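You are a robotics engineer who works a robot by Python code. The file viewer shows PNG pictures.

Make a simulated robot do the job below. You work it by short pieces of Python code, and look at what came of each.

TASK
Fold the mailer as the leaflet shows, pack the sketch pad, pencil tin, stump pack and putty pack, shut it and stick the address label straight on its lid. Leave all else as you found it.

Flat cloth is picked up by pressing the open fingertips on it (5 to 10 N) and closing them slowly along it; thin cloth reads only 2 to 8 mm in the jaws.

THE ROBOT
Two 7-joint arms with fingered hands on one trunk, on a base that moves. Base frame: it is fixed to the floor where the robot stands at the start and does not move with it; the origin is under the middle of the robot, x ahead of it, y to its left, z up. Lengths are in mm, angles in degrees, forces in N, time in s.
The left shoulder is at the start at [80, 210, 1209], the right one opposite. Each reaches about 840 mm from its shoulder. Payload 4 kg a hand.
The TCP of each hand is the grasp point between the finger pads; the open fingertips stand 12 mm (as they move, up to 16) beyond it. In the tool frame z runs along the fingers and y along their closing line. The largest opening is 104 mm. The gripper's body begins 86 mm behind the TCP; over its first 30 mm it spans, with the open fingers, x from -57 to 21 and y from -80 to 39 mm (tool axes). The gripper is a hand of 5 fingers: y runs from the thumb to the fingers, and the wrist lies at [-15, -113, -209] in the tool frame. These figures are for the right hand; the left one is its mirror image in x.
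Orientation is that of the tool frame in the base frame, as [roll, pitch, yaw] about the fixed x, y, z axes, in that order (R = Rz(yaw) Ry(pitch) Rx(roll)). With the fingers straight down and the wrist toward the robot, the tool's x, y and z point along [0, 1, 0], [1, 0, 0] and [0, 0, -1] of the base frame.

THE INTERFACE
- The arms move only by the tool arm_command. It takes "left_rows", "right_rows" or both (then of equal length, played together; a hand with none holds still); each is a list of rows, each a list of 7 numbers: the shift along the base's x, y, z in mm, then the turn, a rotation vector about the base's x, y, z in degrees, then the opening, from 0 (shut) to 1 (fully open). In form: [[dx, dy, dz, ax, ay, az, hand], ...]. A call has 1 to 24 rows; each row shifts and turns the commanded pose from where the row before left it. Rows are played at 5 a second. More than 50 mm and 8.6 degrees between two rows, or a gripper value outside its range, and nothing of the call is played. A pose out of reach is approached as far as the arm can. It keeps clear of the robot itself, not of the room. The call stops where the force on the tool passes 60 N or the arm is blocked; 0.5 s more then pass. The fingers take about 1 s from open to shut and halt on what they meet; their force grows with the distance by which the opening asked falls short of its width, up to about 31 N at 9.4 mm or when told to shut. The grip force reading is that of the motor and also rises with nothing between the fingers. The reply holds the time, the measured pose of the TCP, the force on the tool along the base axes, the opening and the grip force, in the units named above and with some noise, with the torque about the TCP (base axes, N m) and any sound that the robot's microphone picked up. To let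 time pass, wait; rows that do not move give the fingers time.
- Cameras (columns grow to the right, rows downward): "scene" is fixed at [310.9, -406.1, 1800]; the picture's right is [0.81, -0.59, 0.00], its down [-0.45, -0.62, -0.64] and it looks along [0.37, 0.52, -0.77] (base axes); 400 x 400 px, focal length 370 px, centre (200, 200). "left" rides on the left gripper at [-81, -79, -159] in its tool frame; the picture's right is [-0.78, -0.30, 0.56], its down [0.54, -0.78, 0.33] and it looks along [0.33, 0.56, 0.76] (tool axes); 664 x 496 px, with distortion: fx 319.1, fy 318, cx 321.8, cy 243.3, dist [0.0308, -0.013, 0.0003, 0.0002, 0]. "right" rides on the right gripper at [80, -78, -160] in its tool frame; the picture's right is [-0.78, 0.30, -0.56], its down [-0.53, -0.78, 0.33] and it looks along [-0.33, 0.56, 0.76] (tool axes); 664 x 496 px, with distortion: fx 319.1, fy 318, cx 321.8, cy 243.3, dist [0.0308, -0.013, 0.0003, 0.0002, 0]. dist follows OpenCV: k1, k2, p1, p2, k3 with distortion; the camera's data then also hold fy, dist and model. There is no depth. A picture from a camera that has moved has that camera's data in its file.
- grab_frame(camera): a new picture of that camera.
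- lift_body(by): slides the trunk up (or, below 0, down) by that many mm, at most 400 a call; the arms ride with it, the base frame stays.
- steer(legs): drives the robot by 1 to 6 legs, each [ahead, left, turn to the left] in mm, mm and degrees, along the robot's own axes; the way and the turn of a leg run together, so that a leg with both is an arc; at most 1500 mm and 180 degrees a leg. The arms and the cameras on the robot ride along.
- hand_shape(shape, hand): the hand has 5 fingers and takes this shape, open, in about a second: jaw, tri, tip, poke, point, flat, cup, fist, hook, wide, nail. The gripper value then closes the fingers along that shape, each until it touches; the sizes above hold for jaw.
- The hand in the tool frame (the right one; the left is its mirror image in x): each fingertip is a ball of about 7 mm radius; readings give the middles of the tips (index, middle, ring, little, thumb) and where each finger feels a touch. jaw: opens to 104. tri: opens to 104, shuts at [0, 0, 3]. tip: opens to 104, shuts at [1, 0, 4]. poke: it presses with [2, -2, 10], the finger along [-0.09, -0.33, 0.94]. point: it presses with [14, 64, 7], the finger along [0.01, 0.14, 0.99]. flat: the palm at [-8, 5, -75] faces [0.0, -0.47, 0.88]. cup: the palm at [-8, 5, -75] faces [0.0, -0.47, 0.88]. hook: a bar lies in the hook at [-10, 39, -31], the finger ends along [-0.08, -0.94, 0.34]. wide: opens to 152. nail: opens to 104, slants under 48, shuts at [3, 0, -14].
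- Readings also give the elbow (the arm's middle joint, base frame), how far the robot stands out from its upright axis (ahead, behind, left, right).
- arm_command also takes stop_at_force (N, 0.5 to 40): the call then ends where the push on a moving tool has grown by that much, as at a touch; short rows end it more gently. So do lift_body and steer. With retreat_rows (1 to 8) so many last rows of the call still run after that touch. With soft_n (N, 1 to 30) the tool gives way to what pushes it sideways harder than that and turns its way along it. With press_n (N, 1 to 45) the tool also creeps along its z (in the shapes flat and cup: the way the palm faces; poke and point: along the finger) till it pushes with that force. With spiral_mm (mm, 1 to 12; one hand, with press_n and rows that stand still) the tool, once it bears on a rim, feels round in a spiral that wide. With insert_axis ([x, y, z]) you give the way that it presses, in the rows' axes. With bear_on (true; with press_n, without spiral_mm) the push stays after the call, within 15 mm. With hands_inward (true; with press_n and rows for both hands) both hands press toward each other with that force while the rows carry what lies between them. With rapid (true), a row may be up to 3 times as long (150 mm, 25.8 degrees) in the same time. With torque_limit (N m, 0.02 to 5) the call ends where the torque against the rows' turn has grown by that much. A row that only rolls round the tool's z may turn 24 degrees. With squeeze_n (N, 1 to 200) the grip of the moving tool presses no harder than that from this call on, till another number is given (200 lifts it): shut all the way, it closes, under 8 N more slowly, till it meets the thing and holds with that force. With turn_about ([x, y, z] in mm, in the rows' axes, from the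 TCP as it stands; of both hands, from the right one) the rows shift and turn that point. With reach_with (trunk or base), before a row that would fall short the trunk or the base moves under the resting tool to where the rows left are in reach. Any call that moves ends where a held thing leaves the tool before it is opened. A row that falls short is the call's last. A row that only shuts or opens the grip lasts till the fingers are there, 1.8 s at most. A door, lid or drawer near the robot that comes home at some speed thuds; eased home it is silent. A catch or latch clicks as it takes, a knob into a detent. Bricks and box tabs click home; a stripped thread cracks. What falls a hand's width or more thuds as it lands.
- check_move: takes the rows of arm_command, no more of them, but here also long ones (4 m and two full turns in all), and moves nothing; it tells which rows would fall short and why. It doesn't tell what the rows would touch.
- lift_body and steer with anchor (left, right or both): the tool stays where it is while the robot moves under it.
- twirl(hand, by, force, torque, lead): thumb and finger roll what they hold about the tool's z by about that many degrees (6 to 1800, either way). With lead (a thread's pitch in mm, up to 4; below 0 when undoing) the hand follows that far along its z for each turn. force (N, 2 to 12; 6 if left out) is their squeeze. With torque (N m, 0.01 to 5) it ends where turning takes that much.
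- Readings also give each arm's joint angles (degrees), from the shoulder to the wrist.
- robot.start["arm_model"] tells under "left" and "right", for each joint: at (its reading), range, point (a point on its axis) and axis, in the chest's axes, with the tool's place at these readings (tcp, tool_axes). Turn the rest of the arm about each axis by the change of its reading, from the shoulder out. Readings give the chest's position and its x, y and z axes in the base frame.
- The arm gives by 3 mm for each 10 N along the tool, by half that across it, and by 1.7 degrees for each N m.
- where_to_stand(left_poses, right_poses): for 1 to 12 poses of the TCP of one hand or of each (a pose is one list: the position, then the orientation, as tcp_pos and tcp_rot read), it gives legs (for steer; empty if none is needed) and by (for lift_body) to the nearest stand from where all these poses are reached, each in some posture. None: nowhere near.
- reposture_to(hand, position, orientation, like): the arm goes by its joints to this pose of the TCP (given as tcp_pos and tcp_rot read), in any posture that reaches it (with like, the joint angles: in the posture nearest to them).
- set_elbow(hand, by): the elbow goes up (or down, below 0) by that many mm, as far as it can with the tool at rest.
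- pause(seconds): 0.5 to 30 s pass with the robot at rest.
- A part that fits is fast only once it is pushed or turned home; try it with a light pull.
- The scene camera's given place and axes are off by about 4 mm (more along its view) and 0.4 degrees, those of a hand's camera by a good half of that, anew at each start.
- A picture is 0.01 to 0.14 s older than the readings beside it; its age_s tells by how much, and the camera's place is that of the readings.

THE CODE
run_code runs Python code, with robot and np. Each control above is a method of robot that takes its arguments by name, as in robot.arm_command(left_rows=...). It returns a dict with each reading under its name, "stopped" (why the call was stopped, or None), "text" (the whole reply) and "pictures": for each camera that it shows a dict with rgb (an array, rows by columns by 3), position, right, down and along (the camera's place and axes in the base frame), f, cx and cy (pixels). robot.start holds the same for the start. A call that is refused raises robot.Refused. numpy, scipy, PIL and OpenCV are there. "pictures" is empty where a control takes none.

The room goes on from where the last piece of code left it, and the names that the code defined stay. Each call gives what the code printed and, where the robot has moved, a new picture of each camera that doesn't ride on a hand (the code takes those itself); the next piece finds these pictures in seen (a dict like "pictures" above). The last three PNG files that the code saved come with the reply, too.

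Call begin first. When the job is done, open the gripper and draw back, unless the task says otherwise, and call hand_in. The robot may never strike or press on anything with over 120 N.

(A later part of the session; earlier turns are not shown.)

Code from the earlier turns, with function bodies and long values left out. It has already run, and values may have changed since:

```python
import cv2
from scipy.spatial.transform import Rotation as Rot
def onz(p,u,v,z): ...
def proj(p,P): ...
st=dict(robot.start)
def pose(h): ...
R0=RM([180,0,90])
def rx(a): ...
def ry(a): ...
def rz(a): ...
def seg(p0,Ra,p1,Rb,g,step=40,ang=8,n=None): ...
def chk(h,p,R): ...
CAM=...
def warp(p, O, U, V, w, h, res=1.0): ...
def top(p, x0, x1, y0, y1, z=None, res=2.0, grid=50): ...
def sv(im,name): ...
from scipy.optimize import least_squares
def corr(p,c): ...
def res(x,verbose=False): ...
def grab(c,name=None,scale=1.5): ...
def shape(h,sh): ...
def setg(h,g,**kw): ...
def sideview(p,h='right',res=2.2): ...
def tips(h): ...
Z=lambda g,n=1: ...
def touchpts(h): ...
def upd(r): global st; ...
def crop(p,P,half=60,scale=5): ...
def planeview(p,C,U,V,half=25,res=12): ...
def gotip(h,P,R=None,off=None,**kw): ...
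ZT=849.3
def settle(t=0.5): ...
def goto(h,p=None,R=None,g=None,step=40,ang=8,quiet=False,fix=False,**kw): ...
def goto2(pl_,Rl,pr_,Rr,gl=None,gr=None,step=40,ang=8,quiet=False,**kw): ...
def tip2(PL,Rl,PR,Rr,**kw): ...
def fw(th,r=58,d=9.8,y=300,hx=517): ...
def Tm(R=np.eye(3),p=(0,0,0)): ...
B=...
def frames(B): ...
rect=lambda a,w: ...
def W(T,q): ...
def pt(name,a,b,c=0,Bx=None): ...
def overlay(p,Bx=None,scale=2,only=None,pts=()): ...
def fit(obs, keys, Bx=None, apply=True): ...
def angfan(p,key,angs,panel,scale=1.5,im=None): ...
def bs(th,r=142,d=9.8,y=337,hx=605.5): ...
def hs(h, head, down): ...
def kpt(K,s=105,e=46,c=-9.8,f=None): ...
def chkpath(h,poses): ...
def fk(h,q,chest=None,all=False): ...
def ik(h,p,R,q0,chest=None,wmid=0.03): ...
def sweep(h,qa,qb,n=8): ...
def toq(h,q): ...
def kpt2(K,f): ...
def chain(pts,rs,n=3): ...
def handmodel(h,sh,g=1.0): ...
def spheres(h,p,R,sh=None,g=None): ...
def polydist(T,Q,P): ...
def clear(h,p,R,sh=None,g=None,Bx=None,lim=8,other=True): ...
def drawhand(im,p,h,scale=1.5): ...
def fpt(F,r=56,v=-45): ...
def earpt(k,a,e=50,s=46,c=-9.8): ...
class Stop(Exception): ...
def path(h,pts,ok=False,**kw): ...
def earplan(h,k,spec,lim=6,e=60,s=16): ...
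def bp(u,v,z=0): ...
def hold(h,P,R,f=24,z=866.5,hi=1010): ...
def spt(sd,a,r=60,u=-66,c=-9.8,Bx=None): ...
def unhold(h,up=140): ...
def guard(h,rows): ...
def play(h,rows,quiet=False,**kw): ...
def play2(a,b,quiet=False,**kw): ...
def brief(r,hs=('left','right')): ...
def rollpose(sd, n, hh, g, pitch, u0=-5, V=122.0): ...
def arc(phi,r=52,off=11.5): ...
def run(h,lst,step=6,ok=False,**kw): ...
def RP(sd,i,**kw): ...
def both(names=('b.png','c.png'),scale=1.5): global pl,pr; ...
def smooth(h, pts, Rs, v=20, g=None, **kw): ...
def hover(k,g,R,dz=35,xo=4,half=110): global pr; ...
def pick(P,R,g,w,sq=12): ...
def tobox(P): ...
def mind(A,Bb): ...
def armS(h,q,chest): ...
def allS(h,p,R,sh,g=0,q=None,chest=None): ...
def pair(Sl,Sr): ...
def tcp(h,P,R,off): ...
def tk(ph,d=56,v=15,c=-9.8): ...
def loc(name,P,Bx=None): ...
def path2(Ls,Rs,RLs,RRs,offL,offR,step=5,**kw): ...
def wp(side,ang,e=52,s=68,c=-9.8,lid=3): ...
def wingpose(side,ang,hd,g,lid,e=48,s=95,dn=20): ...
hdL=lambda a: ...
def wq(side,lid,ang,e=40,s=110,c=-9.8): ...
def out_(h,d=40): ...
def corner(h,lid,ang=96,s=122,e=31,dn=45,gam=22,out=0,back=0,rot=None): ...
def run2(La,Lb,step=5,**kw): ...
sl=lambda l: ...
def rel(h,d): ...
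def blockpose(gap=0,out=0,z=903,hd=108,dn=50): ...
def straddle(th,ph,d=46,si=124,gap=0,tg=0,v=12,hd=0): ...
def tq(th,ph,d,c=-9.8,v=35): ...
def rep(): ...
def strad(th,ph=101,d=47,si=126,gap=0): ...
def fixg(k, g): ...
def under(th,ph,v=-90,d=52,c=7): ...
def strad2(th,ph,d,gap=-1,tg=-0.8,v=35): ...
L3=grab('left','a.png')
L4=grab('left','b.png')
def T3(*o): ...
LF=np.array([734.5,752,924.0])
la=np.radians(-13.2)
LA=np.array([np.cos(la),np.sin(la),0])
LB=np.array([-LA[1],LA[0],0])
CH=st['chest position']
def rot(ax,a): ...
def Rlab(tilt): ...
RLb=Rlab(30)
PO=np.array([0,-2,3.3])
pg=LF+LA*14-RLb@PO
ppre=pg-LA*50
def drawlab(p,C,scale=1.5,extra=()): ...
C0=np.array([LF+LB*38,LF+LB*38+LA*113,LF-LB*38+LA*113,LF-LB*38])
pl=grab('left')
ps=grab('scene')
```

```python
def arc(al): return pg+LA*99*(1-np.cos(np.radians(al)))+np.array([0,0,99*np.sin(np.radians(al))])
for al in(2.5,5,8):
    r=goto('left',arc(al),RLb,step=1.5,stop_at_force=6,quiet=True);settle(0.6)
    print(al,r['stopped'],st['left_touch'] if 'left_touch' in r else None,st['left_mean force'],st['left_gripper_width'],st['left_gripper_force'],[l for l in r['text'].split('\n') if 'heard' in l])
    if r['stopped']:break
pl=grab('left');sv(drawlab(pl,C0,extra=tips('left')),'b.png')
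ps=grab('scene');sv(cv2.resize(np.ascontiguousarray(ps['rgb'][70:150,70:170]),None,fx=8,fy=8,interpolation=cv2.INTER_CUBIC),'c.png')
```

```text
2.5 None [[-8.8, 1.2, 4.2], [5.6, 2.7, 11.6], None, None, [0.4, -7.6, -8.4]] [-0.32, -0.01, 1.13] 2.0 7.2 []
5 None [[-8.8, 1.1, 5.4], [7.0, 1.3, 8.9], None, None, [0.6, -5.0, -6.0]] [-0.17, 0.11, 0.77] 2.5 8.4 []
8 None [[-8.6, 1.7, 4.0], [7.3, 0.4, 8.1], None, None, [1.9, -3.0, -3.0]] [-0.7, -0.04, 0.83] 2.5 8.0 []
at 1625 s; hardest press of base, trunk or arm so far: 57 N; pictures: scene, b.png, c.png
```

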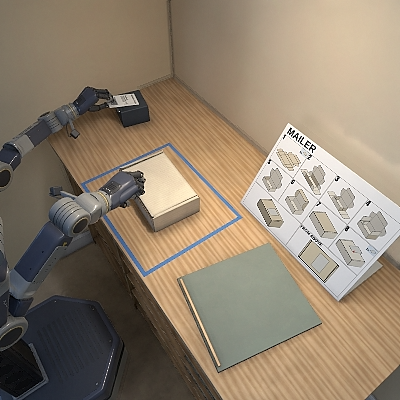

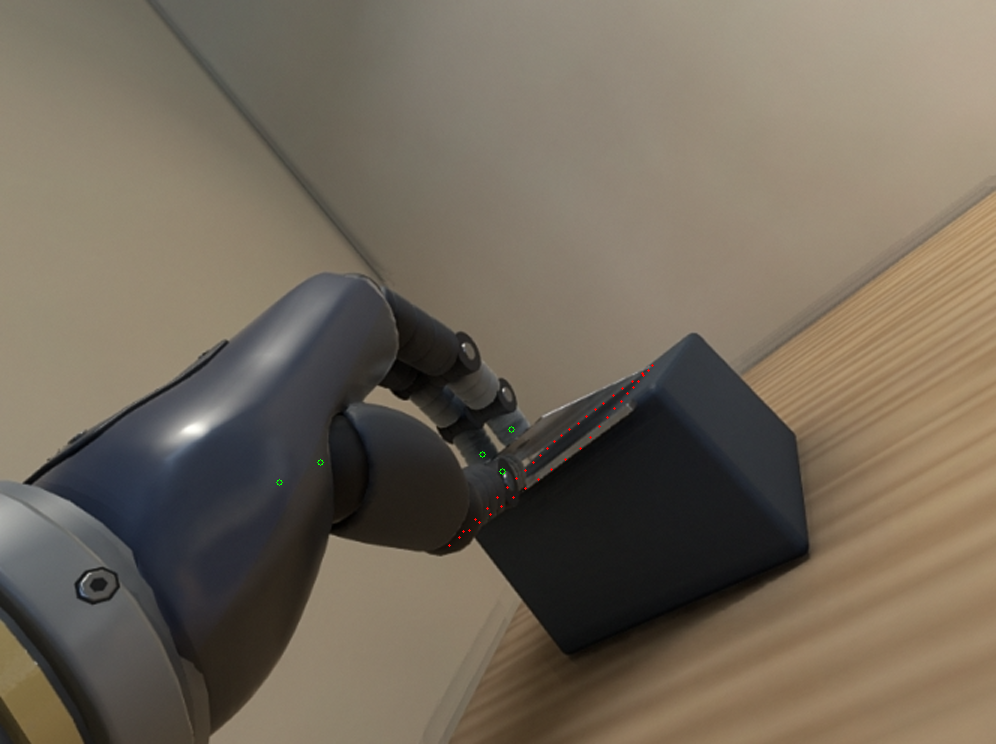

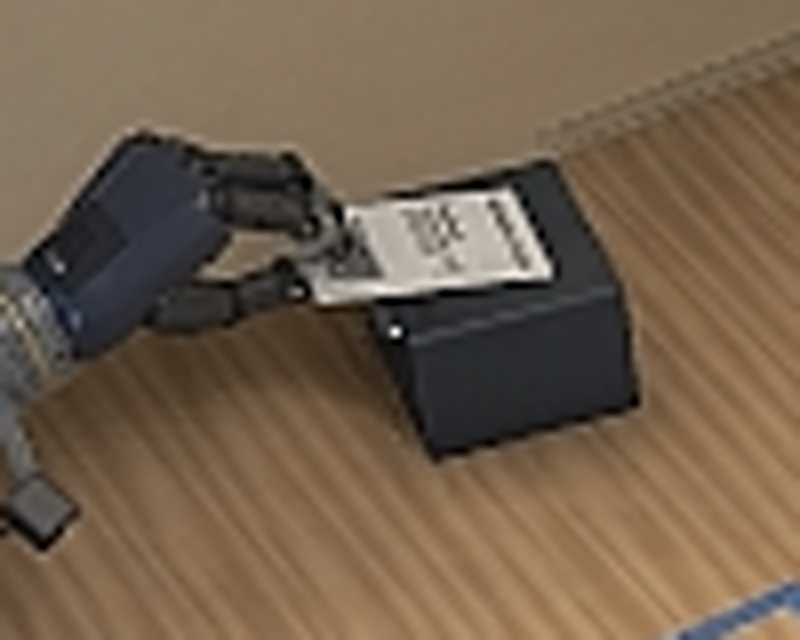

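```python
for al in(13,18,23,28,33):
    r=goto('left',arc(al),RLb,step=2.5,stop_at_force=6,quiet=True);settle(0.6)
    print(al,r['stopped'],st['left_touch'] if 'left_touch' in r else None,st['left_mean force'],st['left_gripper_width'],st['left_gripper_force'],[l for l in r['text'].split('\n') if 'heard' in l])
    if r['stopped']:break
pl=grab('left');sv(drawlab(pl,C0,extra=tips('left')),'b.png')
ps=grab('scene');sv(cv2.resize(np.ascontiguousarray(ps['rgb'][60:140,70:170]),None,fx=8,fy=8,interpolation=cv2.INTER_CUBIC),'c.png')
```

```text
13 None [[-8.9, 0.8, 5.7], [8.0, -0.4, 5.3], None, None, [0.2, -2.5, -0.4]] [-0.07, 0.1, 0.26] 1.7 8.2 []
18 None [[-8.8, 0.8, 5.1], [8.5, -1.0, 3.6], None, None, [0.8, -2.1, 0.3]] [-0.04, 0.55, 0.55] 1.7 8.6 []
23 None [[-8.6, 0.0, 4.6], [9.1, -1.5, 3.7], None, None, [1.1, -0.9, 1.6]] [-0.07, 0.06, 0.12] 0.1 8.3 []
28 None [[-8.8, 0.7, 4.4], [8.8, -0.9, 3.8], None, None, [0.6, -1.2, 2.4]] [0.26, 0.04, 0.12] 0.0 8.4 []
33 None [[-8.7, 0.4, 3.6], [7.5, -0.6, 4.1], None, None, [0.9, -0.5, 3.0]] [0.32, -0.19, -0.2] 0.0 7.6 []
at 1636 s; hardest press of base, trunk or arm so far: 57 N; pictures: scene, b.png, c.png
```

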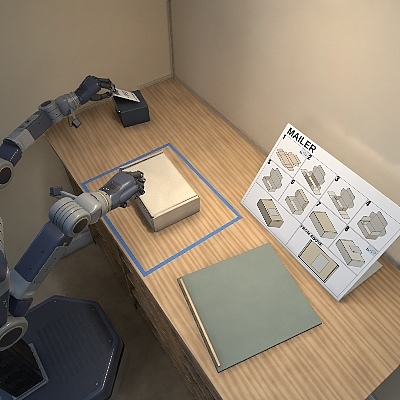

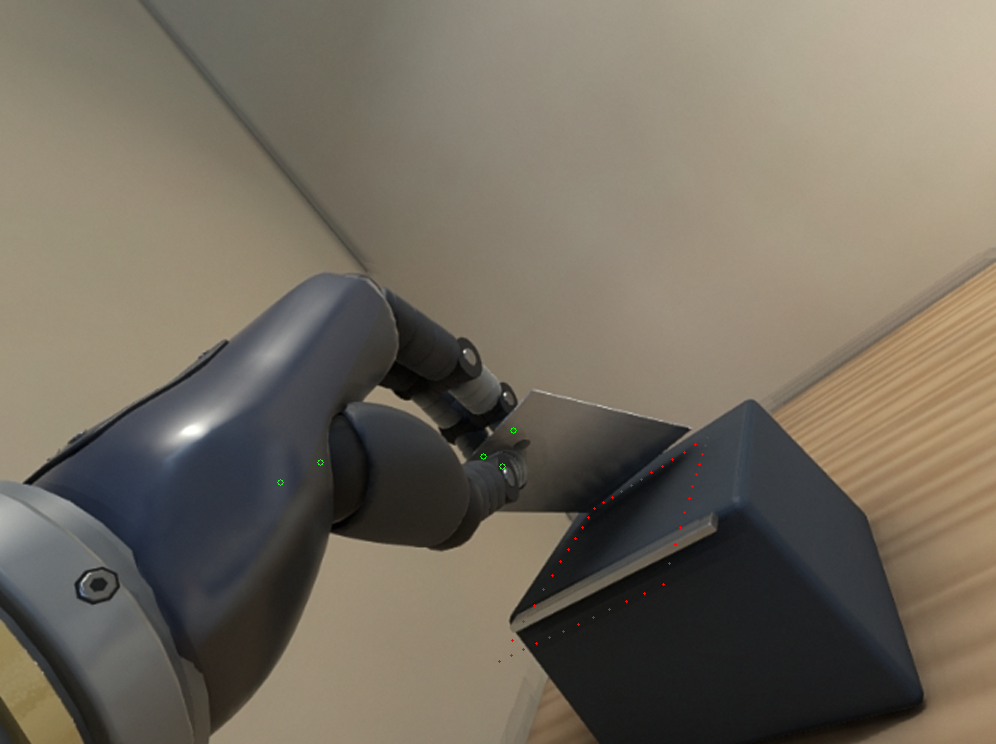

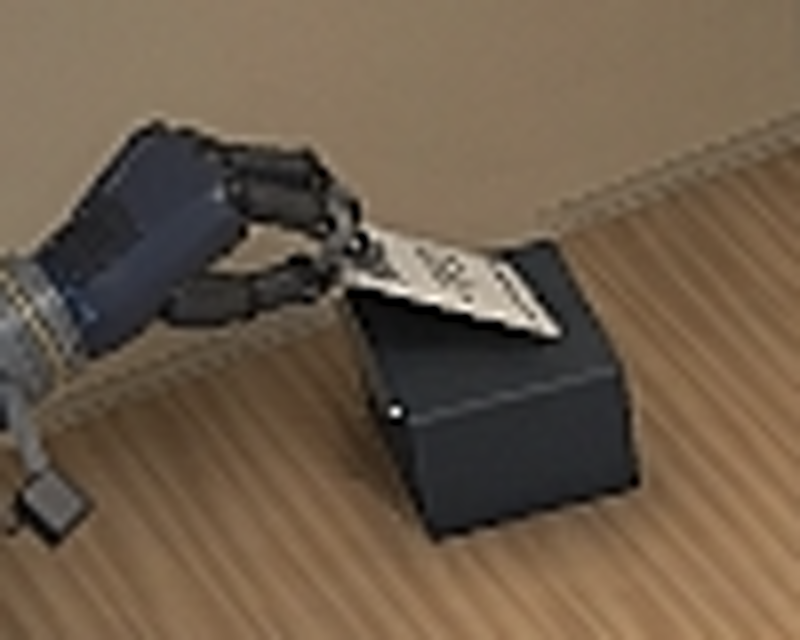

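```python
play('left',[[0,0,8,0,0,0,0]]*6,quiet=True,squeeze_n=10);settle(0.6);print(st['left_touch'],pose('left')[0])
pl=grab('left','b.png')
Rpl=rz(B['yaw']+13.2)@RLb
pp=bp(-30,-8,0);pp[2]=972
q0=np.array(st['left_joint angles'])
for ch in([120,312,1260],[60,200,1260],[40,120,1260],[0,120,1260],[20,60,1260]):
    q,e=ik('left',pp,Rpl,q0,ch);print(ch,q.round(),round(e,1),fk('left',q,ch,True)[2][3].round())
```

```text
[[-9.2, -0.6, 3.1], [9.0, -0.8, 4.1], None, None, [1.0, -1.6, 3.1]] [ 762.7  743.8 1030. ]
[120, 312, 1260] [-18.  10. -38.  80.  87.  63. -93.] 0.0 [237. 522. 962.]
[60, 200, 1260] [  8.   6. -38.  85.  80.  38. -87.] 0.0 [148. 425. 960.]
[40, 120, 1260] [ 22.   4. -35.  86.  70.  23. -77.] 0.0 [116. 343. 959.]
[0, 120, 1260] [ 15.  12. -31.  78.  73.  24. -77.] 0.0 [118. 353. 963.]
[20, 60, 1260] [ 35.   8. -39.  83.  57.  14. -61.] 0.0 [109. 295. 960.]
at 1639 s; hardest press of base, trunk or arm so far: 57 N; pictures: scene, b.png
```

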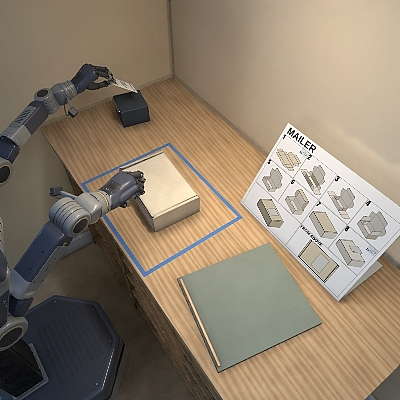

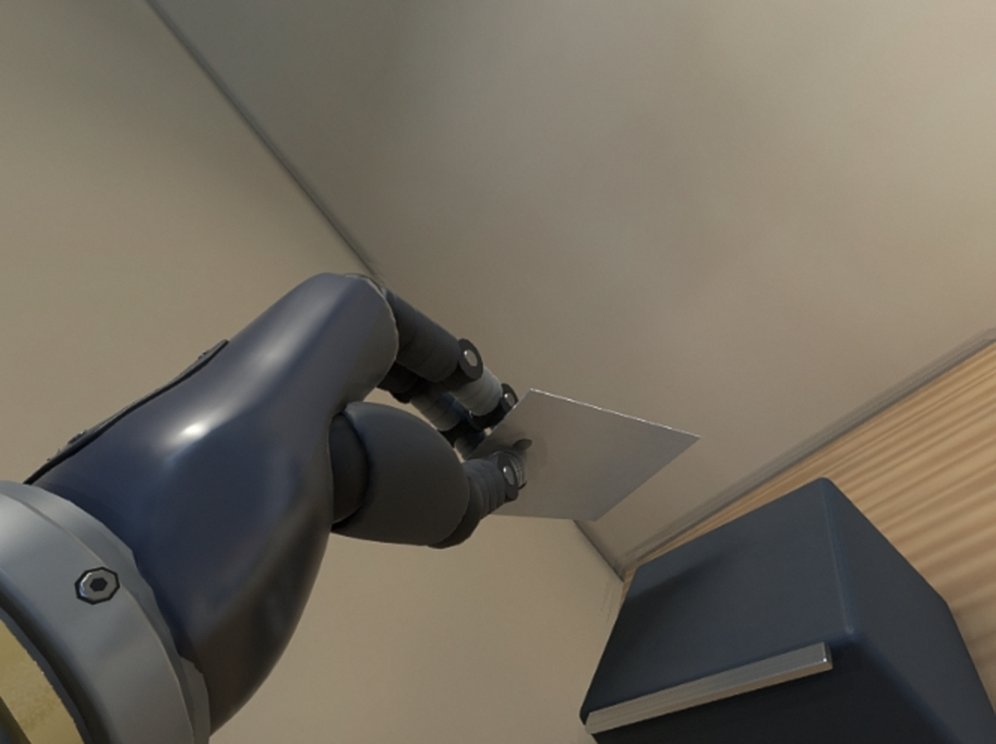

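```python
r=upd(robot.steer(legs=[[-90,-225,0]]));print(r['stopped'],st['robot x, y, heading'],pose('left')[0],pose('right')[0],st.get('left_touch'))
smooth('right',[(680,-170,1000)],[rz(5)@ry(-45)@R0],v=25)
settle(0.6);pr=grab('right','c.png')
```

```text
None [27.4, 84.9, -0.0] [ 673.3  520.6 1028. ] [ 469.5    3.9 1019.7] [[-9.3, -0.1, 2.9], [7.5, -1.0, 4.5], None, None, [1.2, -0.9, 3.0]]
R p [ 681.2 -169.7 1000.5] rot [135.1   0.2  95.2] F [-0.1 -0.3 -0.2] w 47.8 gf 0.0
    left_touch: [[-8.6, 0.2, 4.4], [7.9, -0.6, 4.2], -, -, [0.6, -0.4, 3.1]]
at 1646 s; hardest press of base, trunk or arm so far: 57 N; pictures: scene, c.png
```

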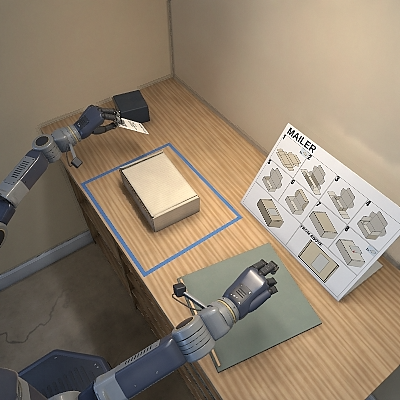

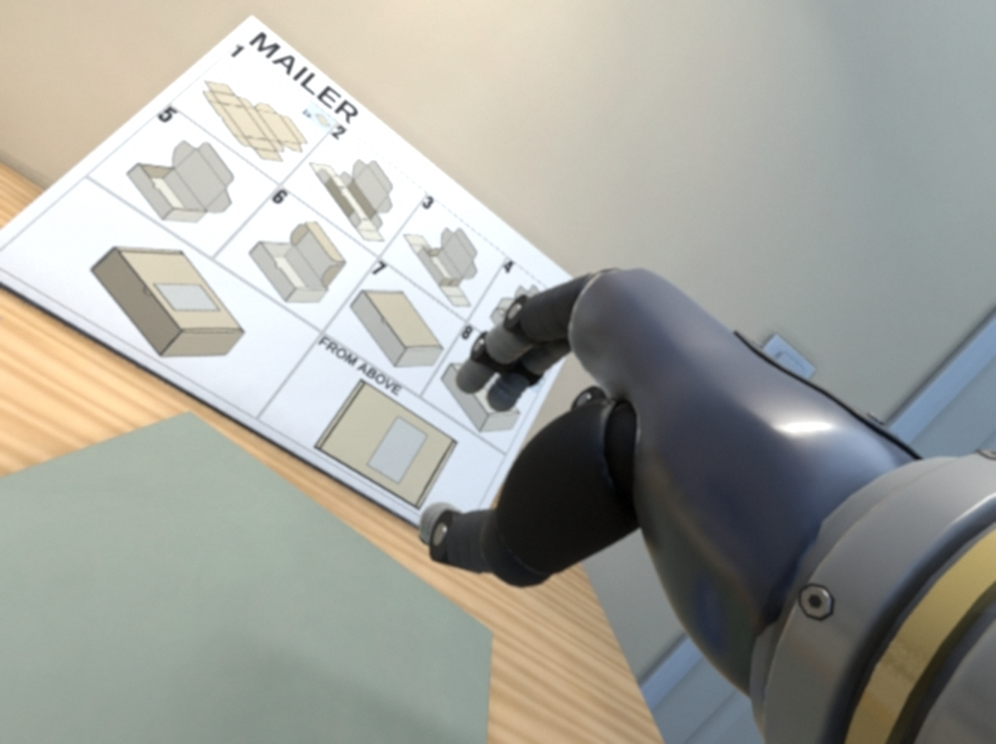

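```python
src=np.float32([(361,380),(457.5,442),(419,507.5),(315,446)])/1.5
dst=np.float32([(0,0),(244,0),(244,167),(0,167)])
H=cv2.getPerspectiveTransform(src,(dst+20)*3)
im=cv2.warpPerspective(np.ascontiguousarray(pr['rgb']),H,(284*3,207*3),flags=cv2.INTER_CUBIC)
for x in range(0,245,20):cv2.line(im,((x+22)*3,0),((x+22)*3,15),(255,0,0),1);cv2.putText(im,str(x-120),((x+22)*3-10,28),0,0.4,(255,0,0),1)
sv(im,'a.png')
H2=cv2.getPerspectiveTransform(src,dst)
q=cv2.perspectiveTransform(np.float32([[(397,418),(427,437),(398,483),(367,465)]])/1.5,H2)[0];print(q-[122,83.5],q.mean(0)-[122,83.5])
```

```text
[[-17.1 -55.7]
 [ 58.6 -55.7]
 [ 57.3  61.9]
 [-16.3  62.9]] [20.6  3.4]
at 1646 s; hardest press of base, trunk or arm so far: 57 N; pictures: a.png
```

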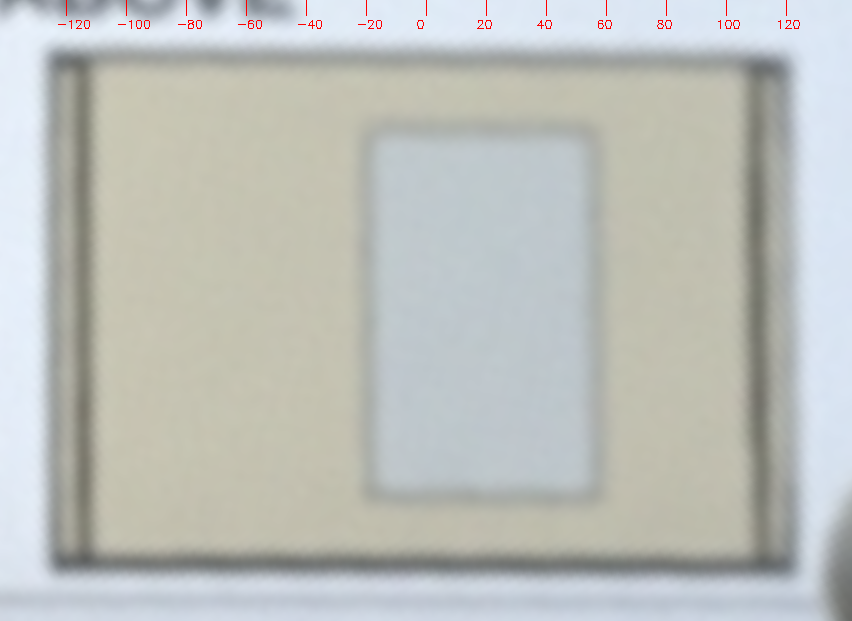

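```python
Rv=rz(20)@ry(-5)@R0
smooth('right',[(680,150,1010)],[Rv],v=28)
settle(0.8);P1=grab('right');sv(overlay(P1,scale=1.5),'c.png')
sv(top(P1,570,790,160,450,z=922,res=3.5,grid=20),'a.png');print(st['right_joint angles'])
```

```text
R p [ 680.8  150.3 1008.1] rot [174.6   0.1 109.6] F [ 0.9 -0.6  0.6] w 47.8 gf 0.1
    left_touch: [[-9.0, 0.1, 3.2], [8.8, -1.8, 3.1], -, -, [0.8, -2.0, 3.4]]
[-16.1, 55.8, -19.6, 59.3, 7.0, -71.2, 14.2]
at 1652 s; hardest press of base, trunk or arm so far: 57 N; pictures: scene, c.png, a.png
```

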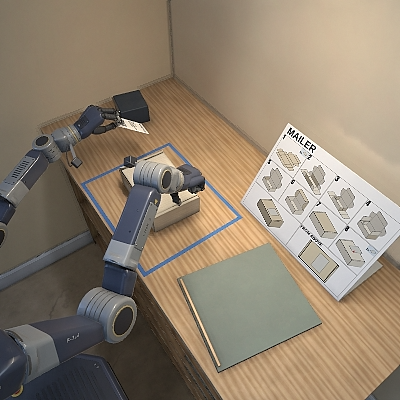

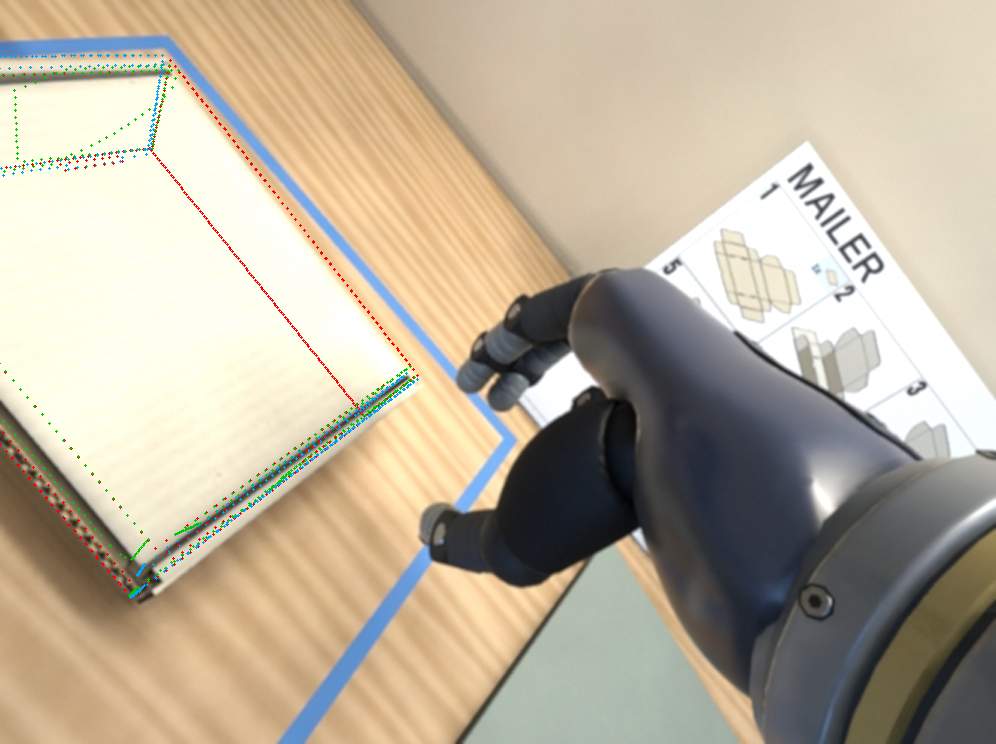

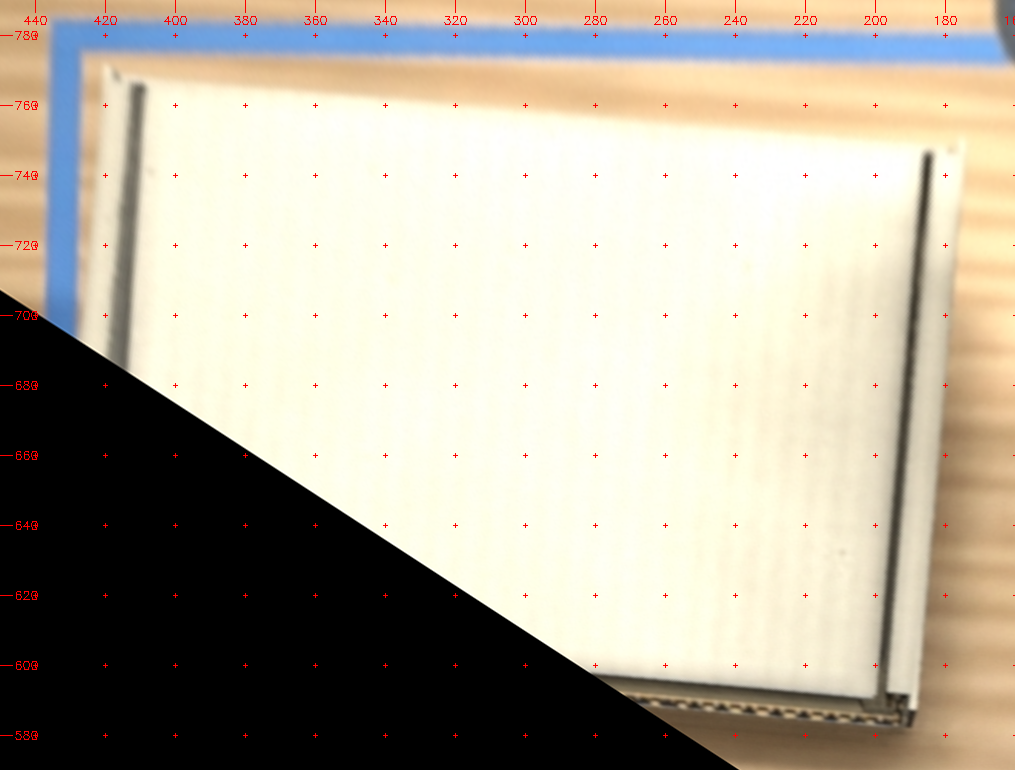

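```python
LIDC=np.array([679.3,303.9,922.5]);LY=-4.7
U=rz(LY)@[1,0,0];V=rz(LY)@[0,1,0]
smooth('right',[(660,120,1020)],[rz(38)@ry(-8)@R0],v=22)
Rpl=rz(LY+13.2)@Rlab(27)
pp=LIDC-U*32-V*19+[0,0,75]-Rpl@PO
chkpath('left',[((pp[0],pp[1]+60,1025),Rpl),(pp,Rpl),(pp-[0,0,50],Rpl)])
smooth('left',[(pp[0],pp[1]+60,1025),pp],[Rpl,Rpl],v=18)
settle(0.8);print(st['left_joint angles'],st['left_elbow'],st['left_touch'])
pl=grab('left','b.png');pr=grab('right','c.png')
```

```text
R p [ 658.4  118.5 1021.9] rot [172.4  -0.1 128. ] F [-0.2 -0.1  0.2] w 47.8 gf 0.1
    left_touch: [[-8.5, 0.2, 3.0], [8.8, -2.0, 2.7], -, -, [2.0, -2.2, 3.4]]
every row is in reach
left 
L p [ 644.   289.6 1002.9] rot [116.3  -7.3  99.8] F [ 0.6  0.  -0.5] w 0.0 gf 10.0
    left_touch: [[-8.0, -0.3, 2.9], [9.6, -2.8, 3.3], -, -, [0.3, -1.0, 3.1]]
[-75.5, 18.2, 86.5, 89.3, 148.1, -10.6, -173.4] [111.1, 199.3, 976.6] [[-8.8, 0.1, 2.4], [8.9, -1.9, 3.6], None, None, [1.1, -0.2, 2.7]]
at 1660 s; hardest press of base, trunk or arm so far: 57 N; pictures: scene, b.png, c.png
```

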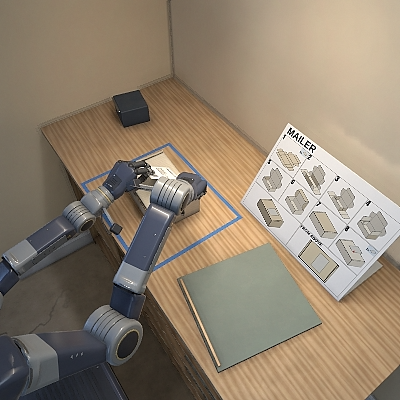

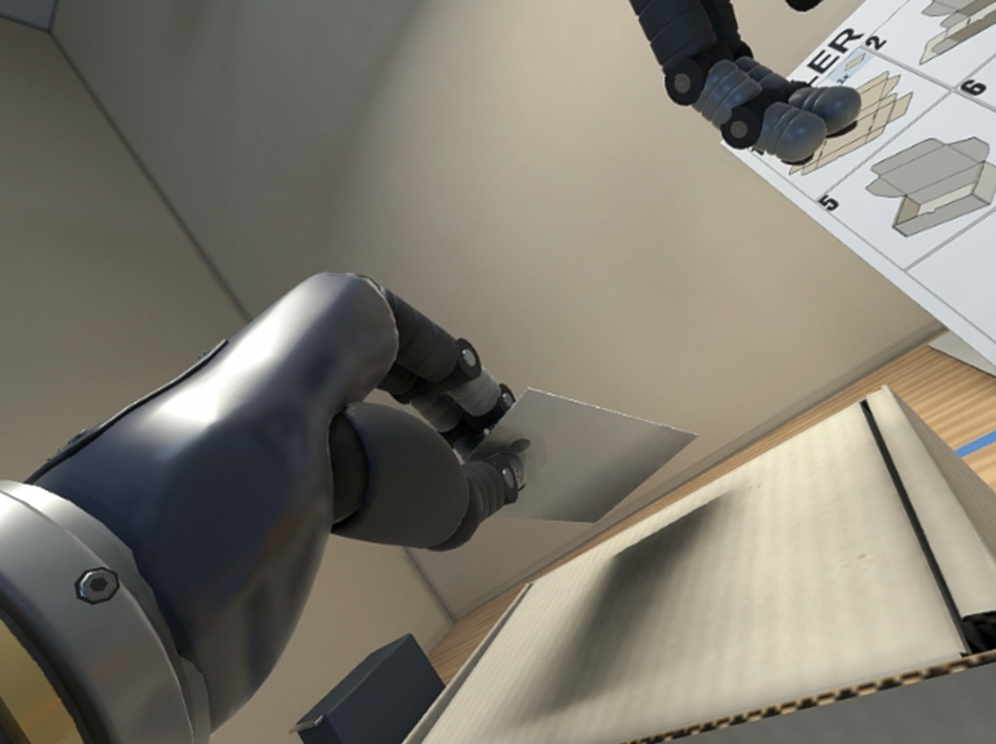

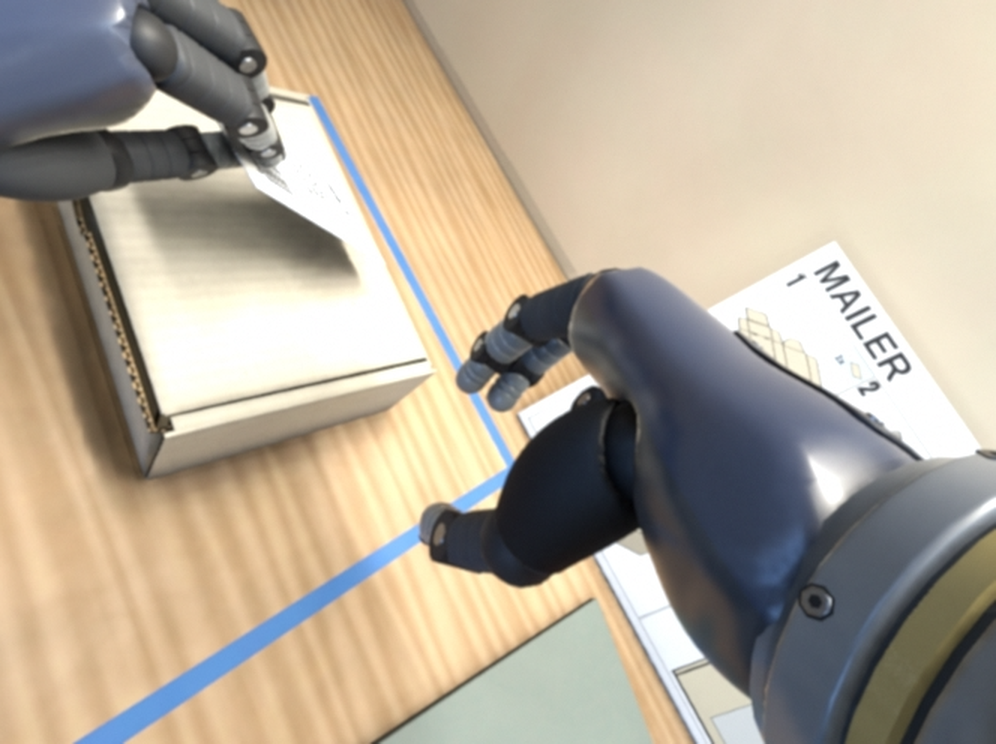

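```python
sv(np.hstack([crop(pr,LIDC+[0,-19,55],55,6),crop(pl,LIDC+[0,-19,55],90,3.66)[:660,:660]]) if False else crop(pr,LIDC+[0,-19,55],60,7),'a.png')
def labC(x):
    R=rz(x[3])@ry(x[4])@rx(x[5]);return np.array([x[:3]+R@np.array(c) for c in((0,38,0),(113,38,0),(113,-38,0),(0,-38,0))]),R # FL,BL,BR,FR
def linedist(p,A_,B_,uv):
    a,b=proj(p,[A_,B_]);d=(b-a)/np.linalg.norm(b-a);e=np.array(uv)/1.5-a;return d[0]*e[1]-d[1]*e[0]
def fitlab(cor,lines,wp=1.0):
    p_,R_=pose('left');pc=p_+R_@np.array([0.5,-0.9,3.1])
    def f(x):
        C,R=labC(x);r=[(proj(p,C[i])[0]-np.array(uv)/1.5)*w for p,i,uv,w in cor]
        r+=[[linedist(p,C[i],C[j],uv)] for p,i,j,uv in lines]
        r+=[[wp*(pc-x[:3])@R[:,2]]]
        return np.concatenate(r)
    so=least_squares(f,np.r_[pc-U*12+[0,0,6],LY,27,0]);C,R=labC(so.x)
    print('pose',so.x.round(1),'res',so.fun.round(1),'pinch in label',((pc-so.x[:3])@R).round(1))
    print('corners in lid frame',[(round(float((c-LIDC)@U),1),round(float((c-LIDC)@V),1),round(float(c[2]),1)) for c in C]);return so.x
corL=[(pl,3,(527,389),1),(pl,2,(697,435),1),(pl,1,(594,521),1)];linL=[(pl,0,1,(505,519)),(pl,0,3,(472,454))]
x1=fitlab(corL,linL)
x2=fitlab(corL+[(pr,3,(256,188),0.7),(pr,2,(349,241),0.7)],linL)
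for uv in((863,401),(963,651),(533,586)):X=onz(pl,uv[0]/1.5,uv[1]/1.5,922.5);print('lid pt L',round(float((X-LIDC)@U),1),round(float((X-LIDC)@V),1))
for uv in((425,359),(164,411),(308,104)):X=onz(pr,uv[0]/1.5,uv[1]/1.5,922.5);print('lid pt R',round(float((X-LIDC)@U),1),round(float((X-LIDC)@V),1))
print(Rot.from_matrix(Rpl).as_euler('xyz',degrees=True))
p_=pose('left')[0];chkpath('left',[(p_-[0,0,32],Rpl),(p_-[0,0,45]-U*50,Rpl),(p_-U*60+[0,60,40],Rpl)])
```

```text
pose [ 634.5  291.8 1007.6   -5.5   31.9   -8.4] res [ 0.   0.3 -0.4 -0.2  0.3  0.7  1.   0.1  0.5] pinch in label [13.6 -0.   0.5]
corners in lid frame [(-46.1, 21.9, 1002.9), (49.8, 20.5, 943.2), (54.6, -54.7, 952.6), (-41.3, -53.4, 1012.3)]
pose [ 631.4  291.1 1008.5   -4.1   32.5   -6.3] res [-0.7  0.9 -1.5  3.7 -3.5  2.6 -1.4 -0.  15.1 11.   0.3  2.3  1.5] pinch in label [16.6  0.5  1.5]
corners in lid frame [(-49.3, 21.1, 1005.0), (46.0, 22.1, 944.4), (51.3, -53.4, 951.3), (-44.0, -54.4, 1012.0)]
lid pt L 80.5 -113.4
lid pt L -80.9 -112.2
lid pt L 75.9 111.6
lid pt R 75.5 -112.1
lid pt R -78.8 -109.4
lid pt R 76.5 112.5
[116.1  -7.3  99.8]
every row is in reach
left
at 1660 s; hardest press of base, trunk or arm so far: 57 N; pictures: scene, a.png
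```

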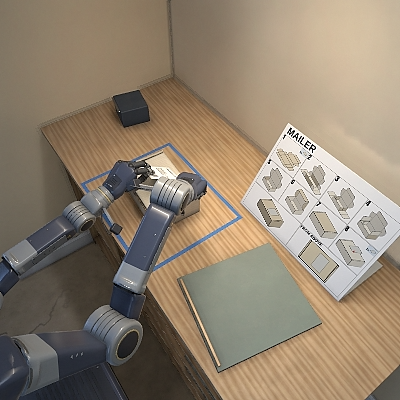

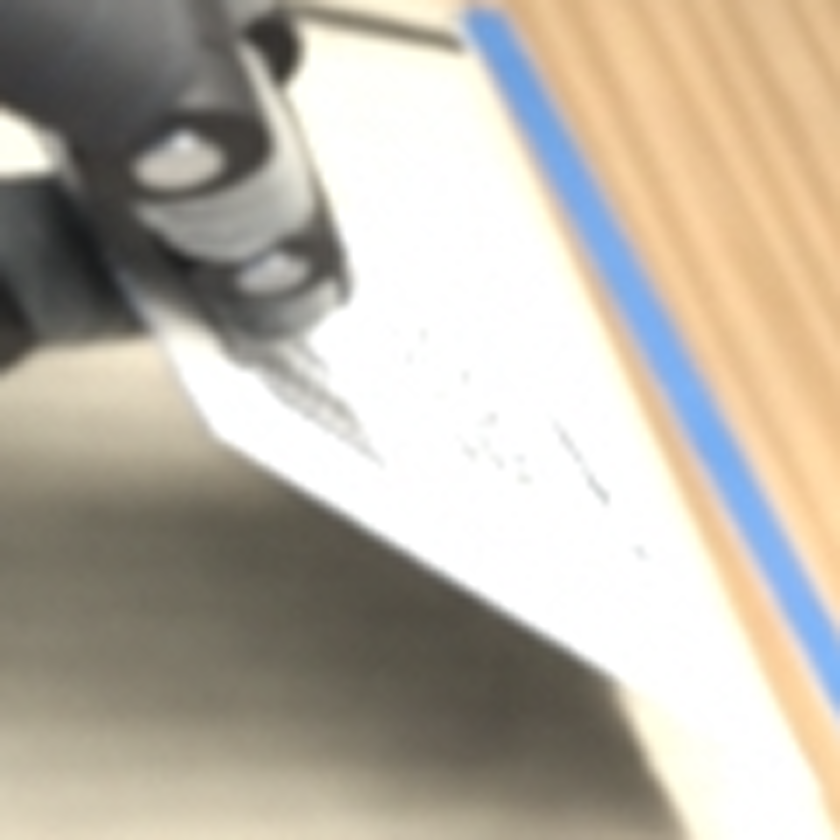

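```python
x3=fitlab(corL+[(pr,3,(256,188),0.7)],linL+[(pr,3,2,(338,236)),(pr,0,3,(244,167))])
xl=(x1+x3)/2
def handfor(xl,tilt,dz,du=57,dv=-19):
    C,Rl=labC(xl);p_,R_=pose('left');Rd=rz(LY)@ry(tilt);D=Rd@Rl.T
    far=(C[1]+C[2])/2;tgt=LIDC+U*du+V*dv+[0,0,dz]
    return tgt+D@(p_-far),D@R_
ph,Rh=handfor(xl,25,8);print(ph,Rot.from_matrix(Rh).as_euler('xyz',degrees=True),clear('left',ph-[0,0,8],Rh,'tri',0))
chkpath('left',[(ph,Rh),(ph-[0,0,10],Rh),(ph-[0,0,25]-U*45,Rh)])
```

```text
pose [ 633.2  291.2 1007.5   -5.4   31.7   -8.1] res [ 0.   0.4 -0.2 -0.3  0.   0.6  0.3 -0.3  0.9  0.2 -0.2  0.2  1.2] pinch in label [14.6  0.5  1.2]
corners in lid frame [(-47.2, 21.2, 1003.0), (48.9, 20.0, 943.6), (53.6, -55.3, 952.8), (-42.5, -54.1, 1012.1)]
[643.1 286.6 974.7] [107.8 -12.7  98.1] []
every row is in reach
left
at 1660 s; hardest press of base, trunk or arm so far: 57 N; pictures: scene
```

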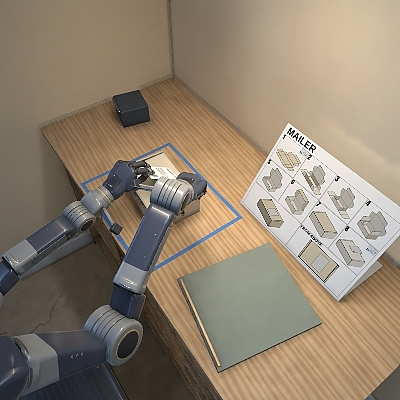

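```python
ph,Rh=handfor(xl,27,8)
smooth('left',[ph],[Rh],v=6)
settle(0.8);print(st['left_joint angles'],st['left_touch'],pose('left')[0]-ph)
pl=grab('left','b.png');pr=grab('right','c.png')
ps=grab('scene');sv(cv2.resize(np.ascontiguousarray(ps['rgb'][130:240,100:210]),None,fx=7,fy=7,interpolation=cv2.INTER_CUBIC),'a.png')
```

```text
L p [645.4 284.4 977.4] rot [109.5 -12.9  97.8] F [-0.4  0.2  0. ] w 0.0 gf 10.3
    left_touch: [[-7.8, -0.6, 3.0], [9.0, -2.2, 3.3], -, -, [1.3, -0.5, 3.5]]
[-72.0, 22.4, 93.7, 80.0, 131.0, -30.8, -166.7] [[-8.0, -0.4, 3.3], [8.5, -0.9, 3.9], None, None, [2.2, -0.7, 2.9]] [ 0.8 -2.2 -0.3]
at 1663 s; hardest press of base, trunk or arm so far: 57 N; pictures: scene, b.png, c.png, a.png
```

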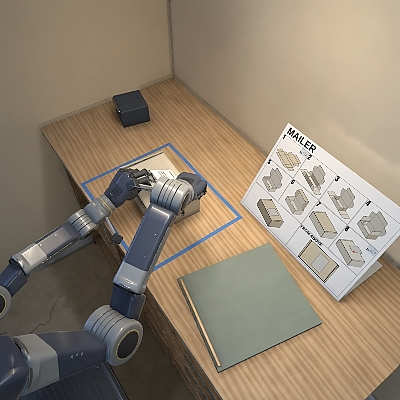

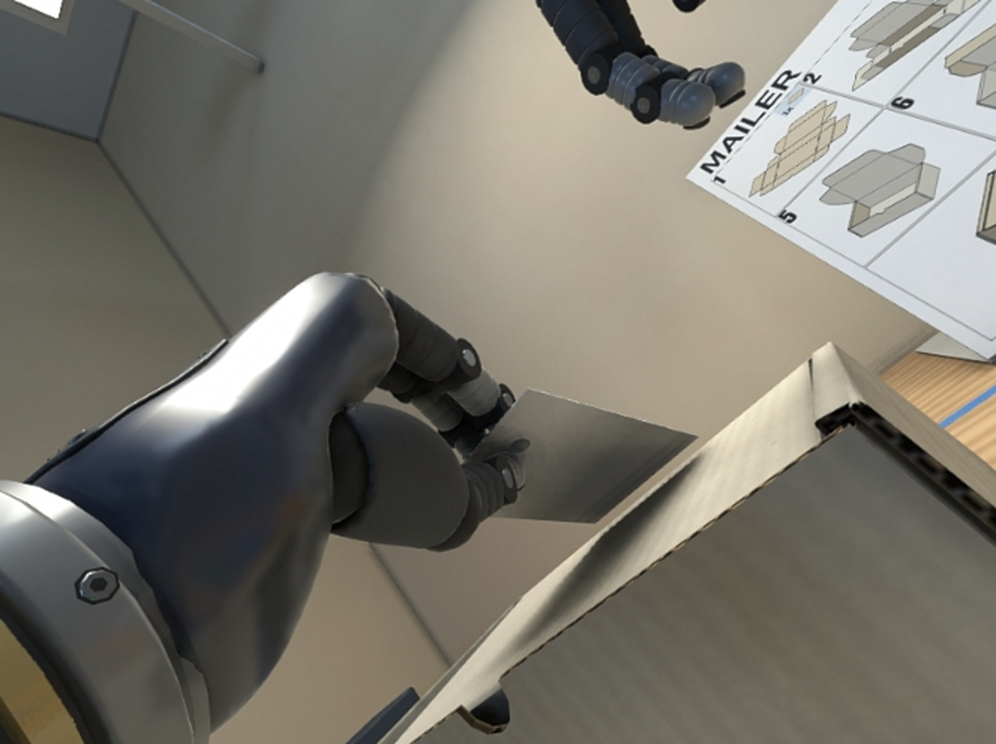

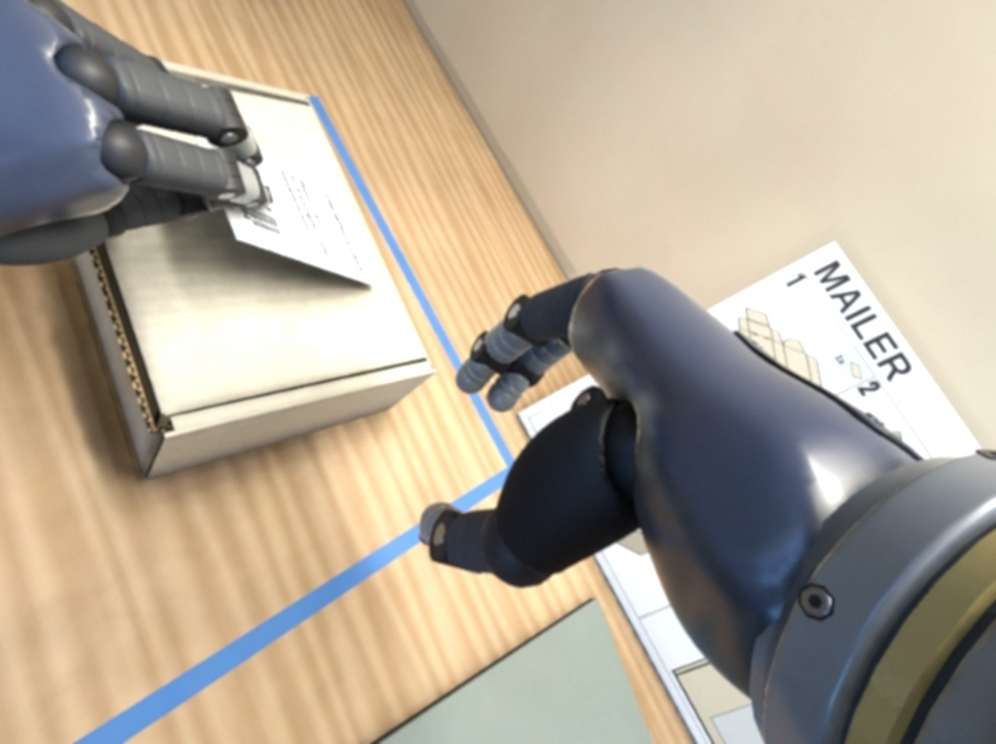

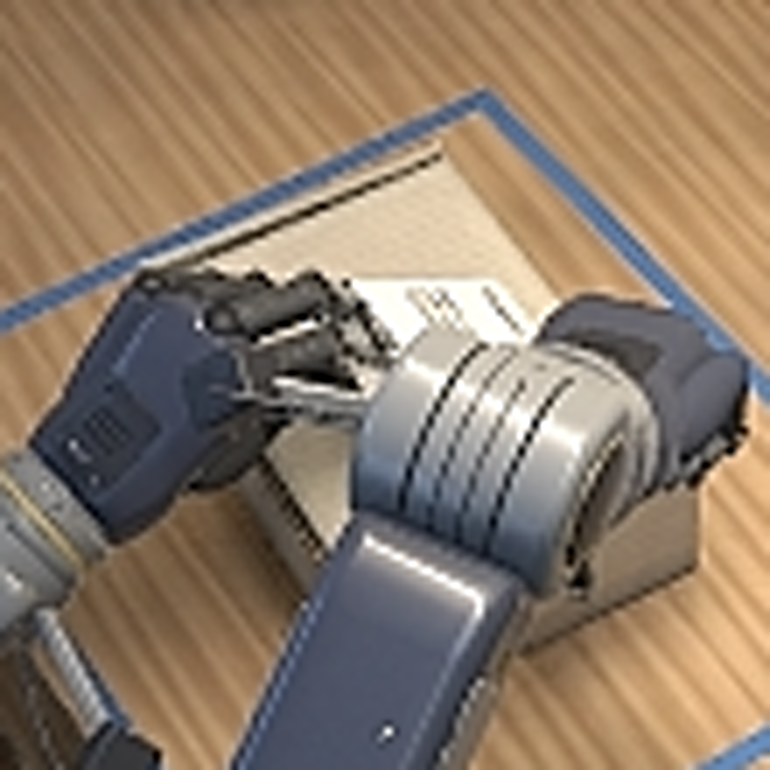

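```python
corL=[(pl,3,(527,390),1),(pl,2,(697,436),1),(pl,1,(594,522),1)];linL=[(pl,0,1,(505,518)),(pl,0,3,(472,454))]
x1=fitlab(corL,linL);x3=fitlab(corL+[(pr,3,(238,239),0.7),(pr,2,(367,283),0.7)],linL)
def tobj(p,uv,z=922.5):X=onz(p,uv[0]/1.5,uv[1]/1.5,z);return round(float((X-LIDC)@U),1),round(float((X-LIDC)@V),1)
print('right cam only', tobj(pr,(367,283),931),tobj(pr,(238,239),982))
sv(crop(pr,LIDC+[0,-19,25],60,7),'a.png')
```

```text
pose [634.4 289.7 982.7  -4.4  27.    0.2] res [ 0.1  0.1 -0.2 -0.1  0.2  0.3  0.3  0.1  0.2] pinch in label [15.4 -3.1  0.2]
corners in lid frame [(-43.7, 20.2, 982.9), (57.0, 20.7, 931.6), (57.2, -55.3, 931.3), (-43.5, -55.8, 982.6)]
pose [633.1 289.  982.7  -4.   27.1   0.9] res [ 0.4 -0.1  0.4  0.8 -0.4  0.6 -1.2 -0.9  3.5  0.7  0.4  0.7  0.8] pinch in label [16.5 -2.4  0.8]
corners in lid frame [(-45.0, 19.3, 983.2), (55.5, 20.5, 931.7), (55.9, -55.5, 930.7), (-44.7, -56.6, 982.2)]
right cam only (50.5, -54.1) (-43.8, -57.5)
at 1663 s; hardest press of base, trunk or arm so far: 57 N; pictures: a.png
```

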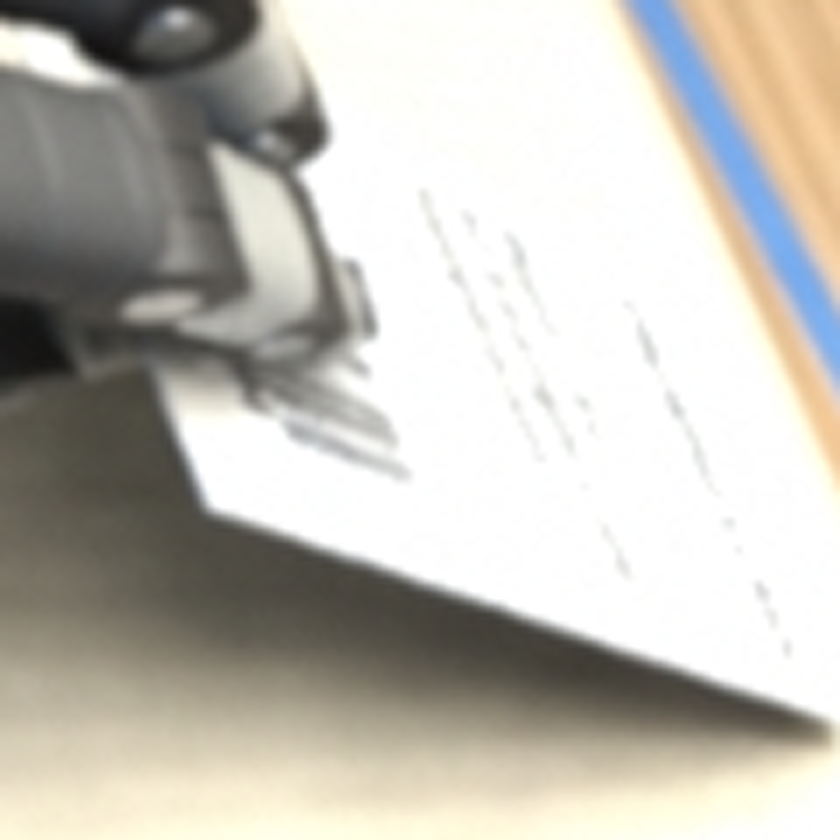

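```python
def guard(h,rows):
    p,R=pose(h);w0=None
    for r in rows:
        p=p+np.array(r[:3]);R=Rot.from_rotvec(r[3:6],degrees=True).as_matrix()@R
        w=p+R@np.array([15 if h=='left' else -15,-113,-209.]);c=p+R@CAM[h][0]
        if w0 is None:w0=w
        if (w[1]>775 and w[1]>w0[1]+1) or c[1]>840 or p[1]>800: raise Stop(f'guard: near left wall {w}')
        if w[0]>425 and w[2]<ZT+70: raise Stop(f'guard: wrist low over table {w}')
ph,Rh=handfor((x1+x3)/2,27,0.0,du=58,dv=-19)
r=goto('left',ph,Rh,step=2,ang=1);settle(0.6);print(st['left_mean force'],st['left_touch'])
pr=grab('right');A1=crop(pr,LIDC+[10,-19,15],70,5)
r=play('left',Z(0.05,2)+Z(0.1,2)+Z(0.16,3),squeeze_n=200);settle(0.8);print(touchpts('left'),tips('left'))
pl=grab('left','b.png');pr=grab('right','c.png');sv(np.hstack([A1,crop(pr,LIDC+[10,-19,15],70,5)]),'a.png')
```

```text
L p [645.6 283.2 969.1] rot [109.7 -12.6  97.5] F [-0.8 -0.2  0. ] w 0.0 gf 10.2
    left_touch: [[-8.1, 0.1, 2.9], [9.7, -1.6, 2.8], -, -, [2.2, -1.3, 3.1]]
[0.13, 0.36, -0.14] [[-7.7, 0.4, 2.8], [9.7, -0.9, 3.1], None, None, [1.7, -1.3, 2.8]]
L p [645.4 282.7 969.5] rot [109.7 -12.6  97.2] F [ 0.7  0.2 -0.2] w 15.4 gf 0.0
    left_mean force: [0.06, -0.03, -0.05] / right_mean force: [0.02, -0.07, 0.17]
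None [[655.7 273.2 980.4]
 [653.3 289.5 984.9]
 [589.5 296.8 986. ]
 [581.  308.1 990.8]
 [642.1 286.6 954.1]]
at 1669 s; hardest press of base, trunk or arm so far: 57 N; pictures: scene, b.png, c.png, a.png
```

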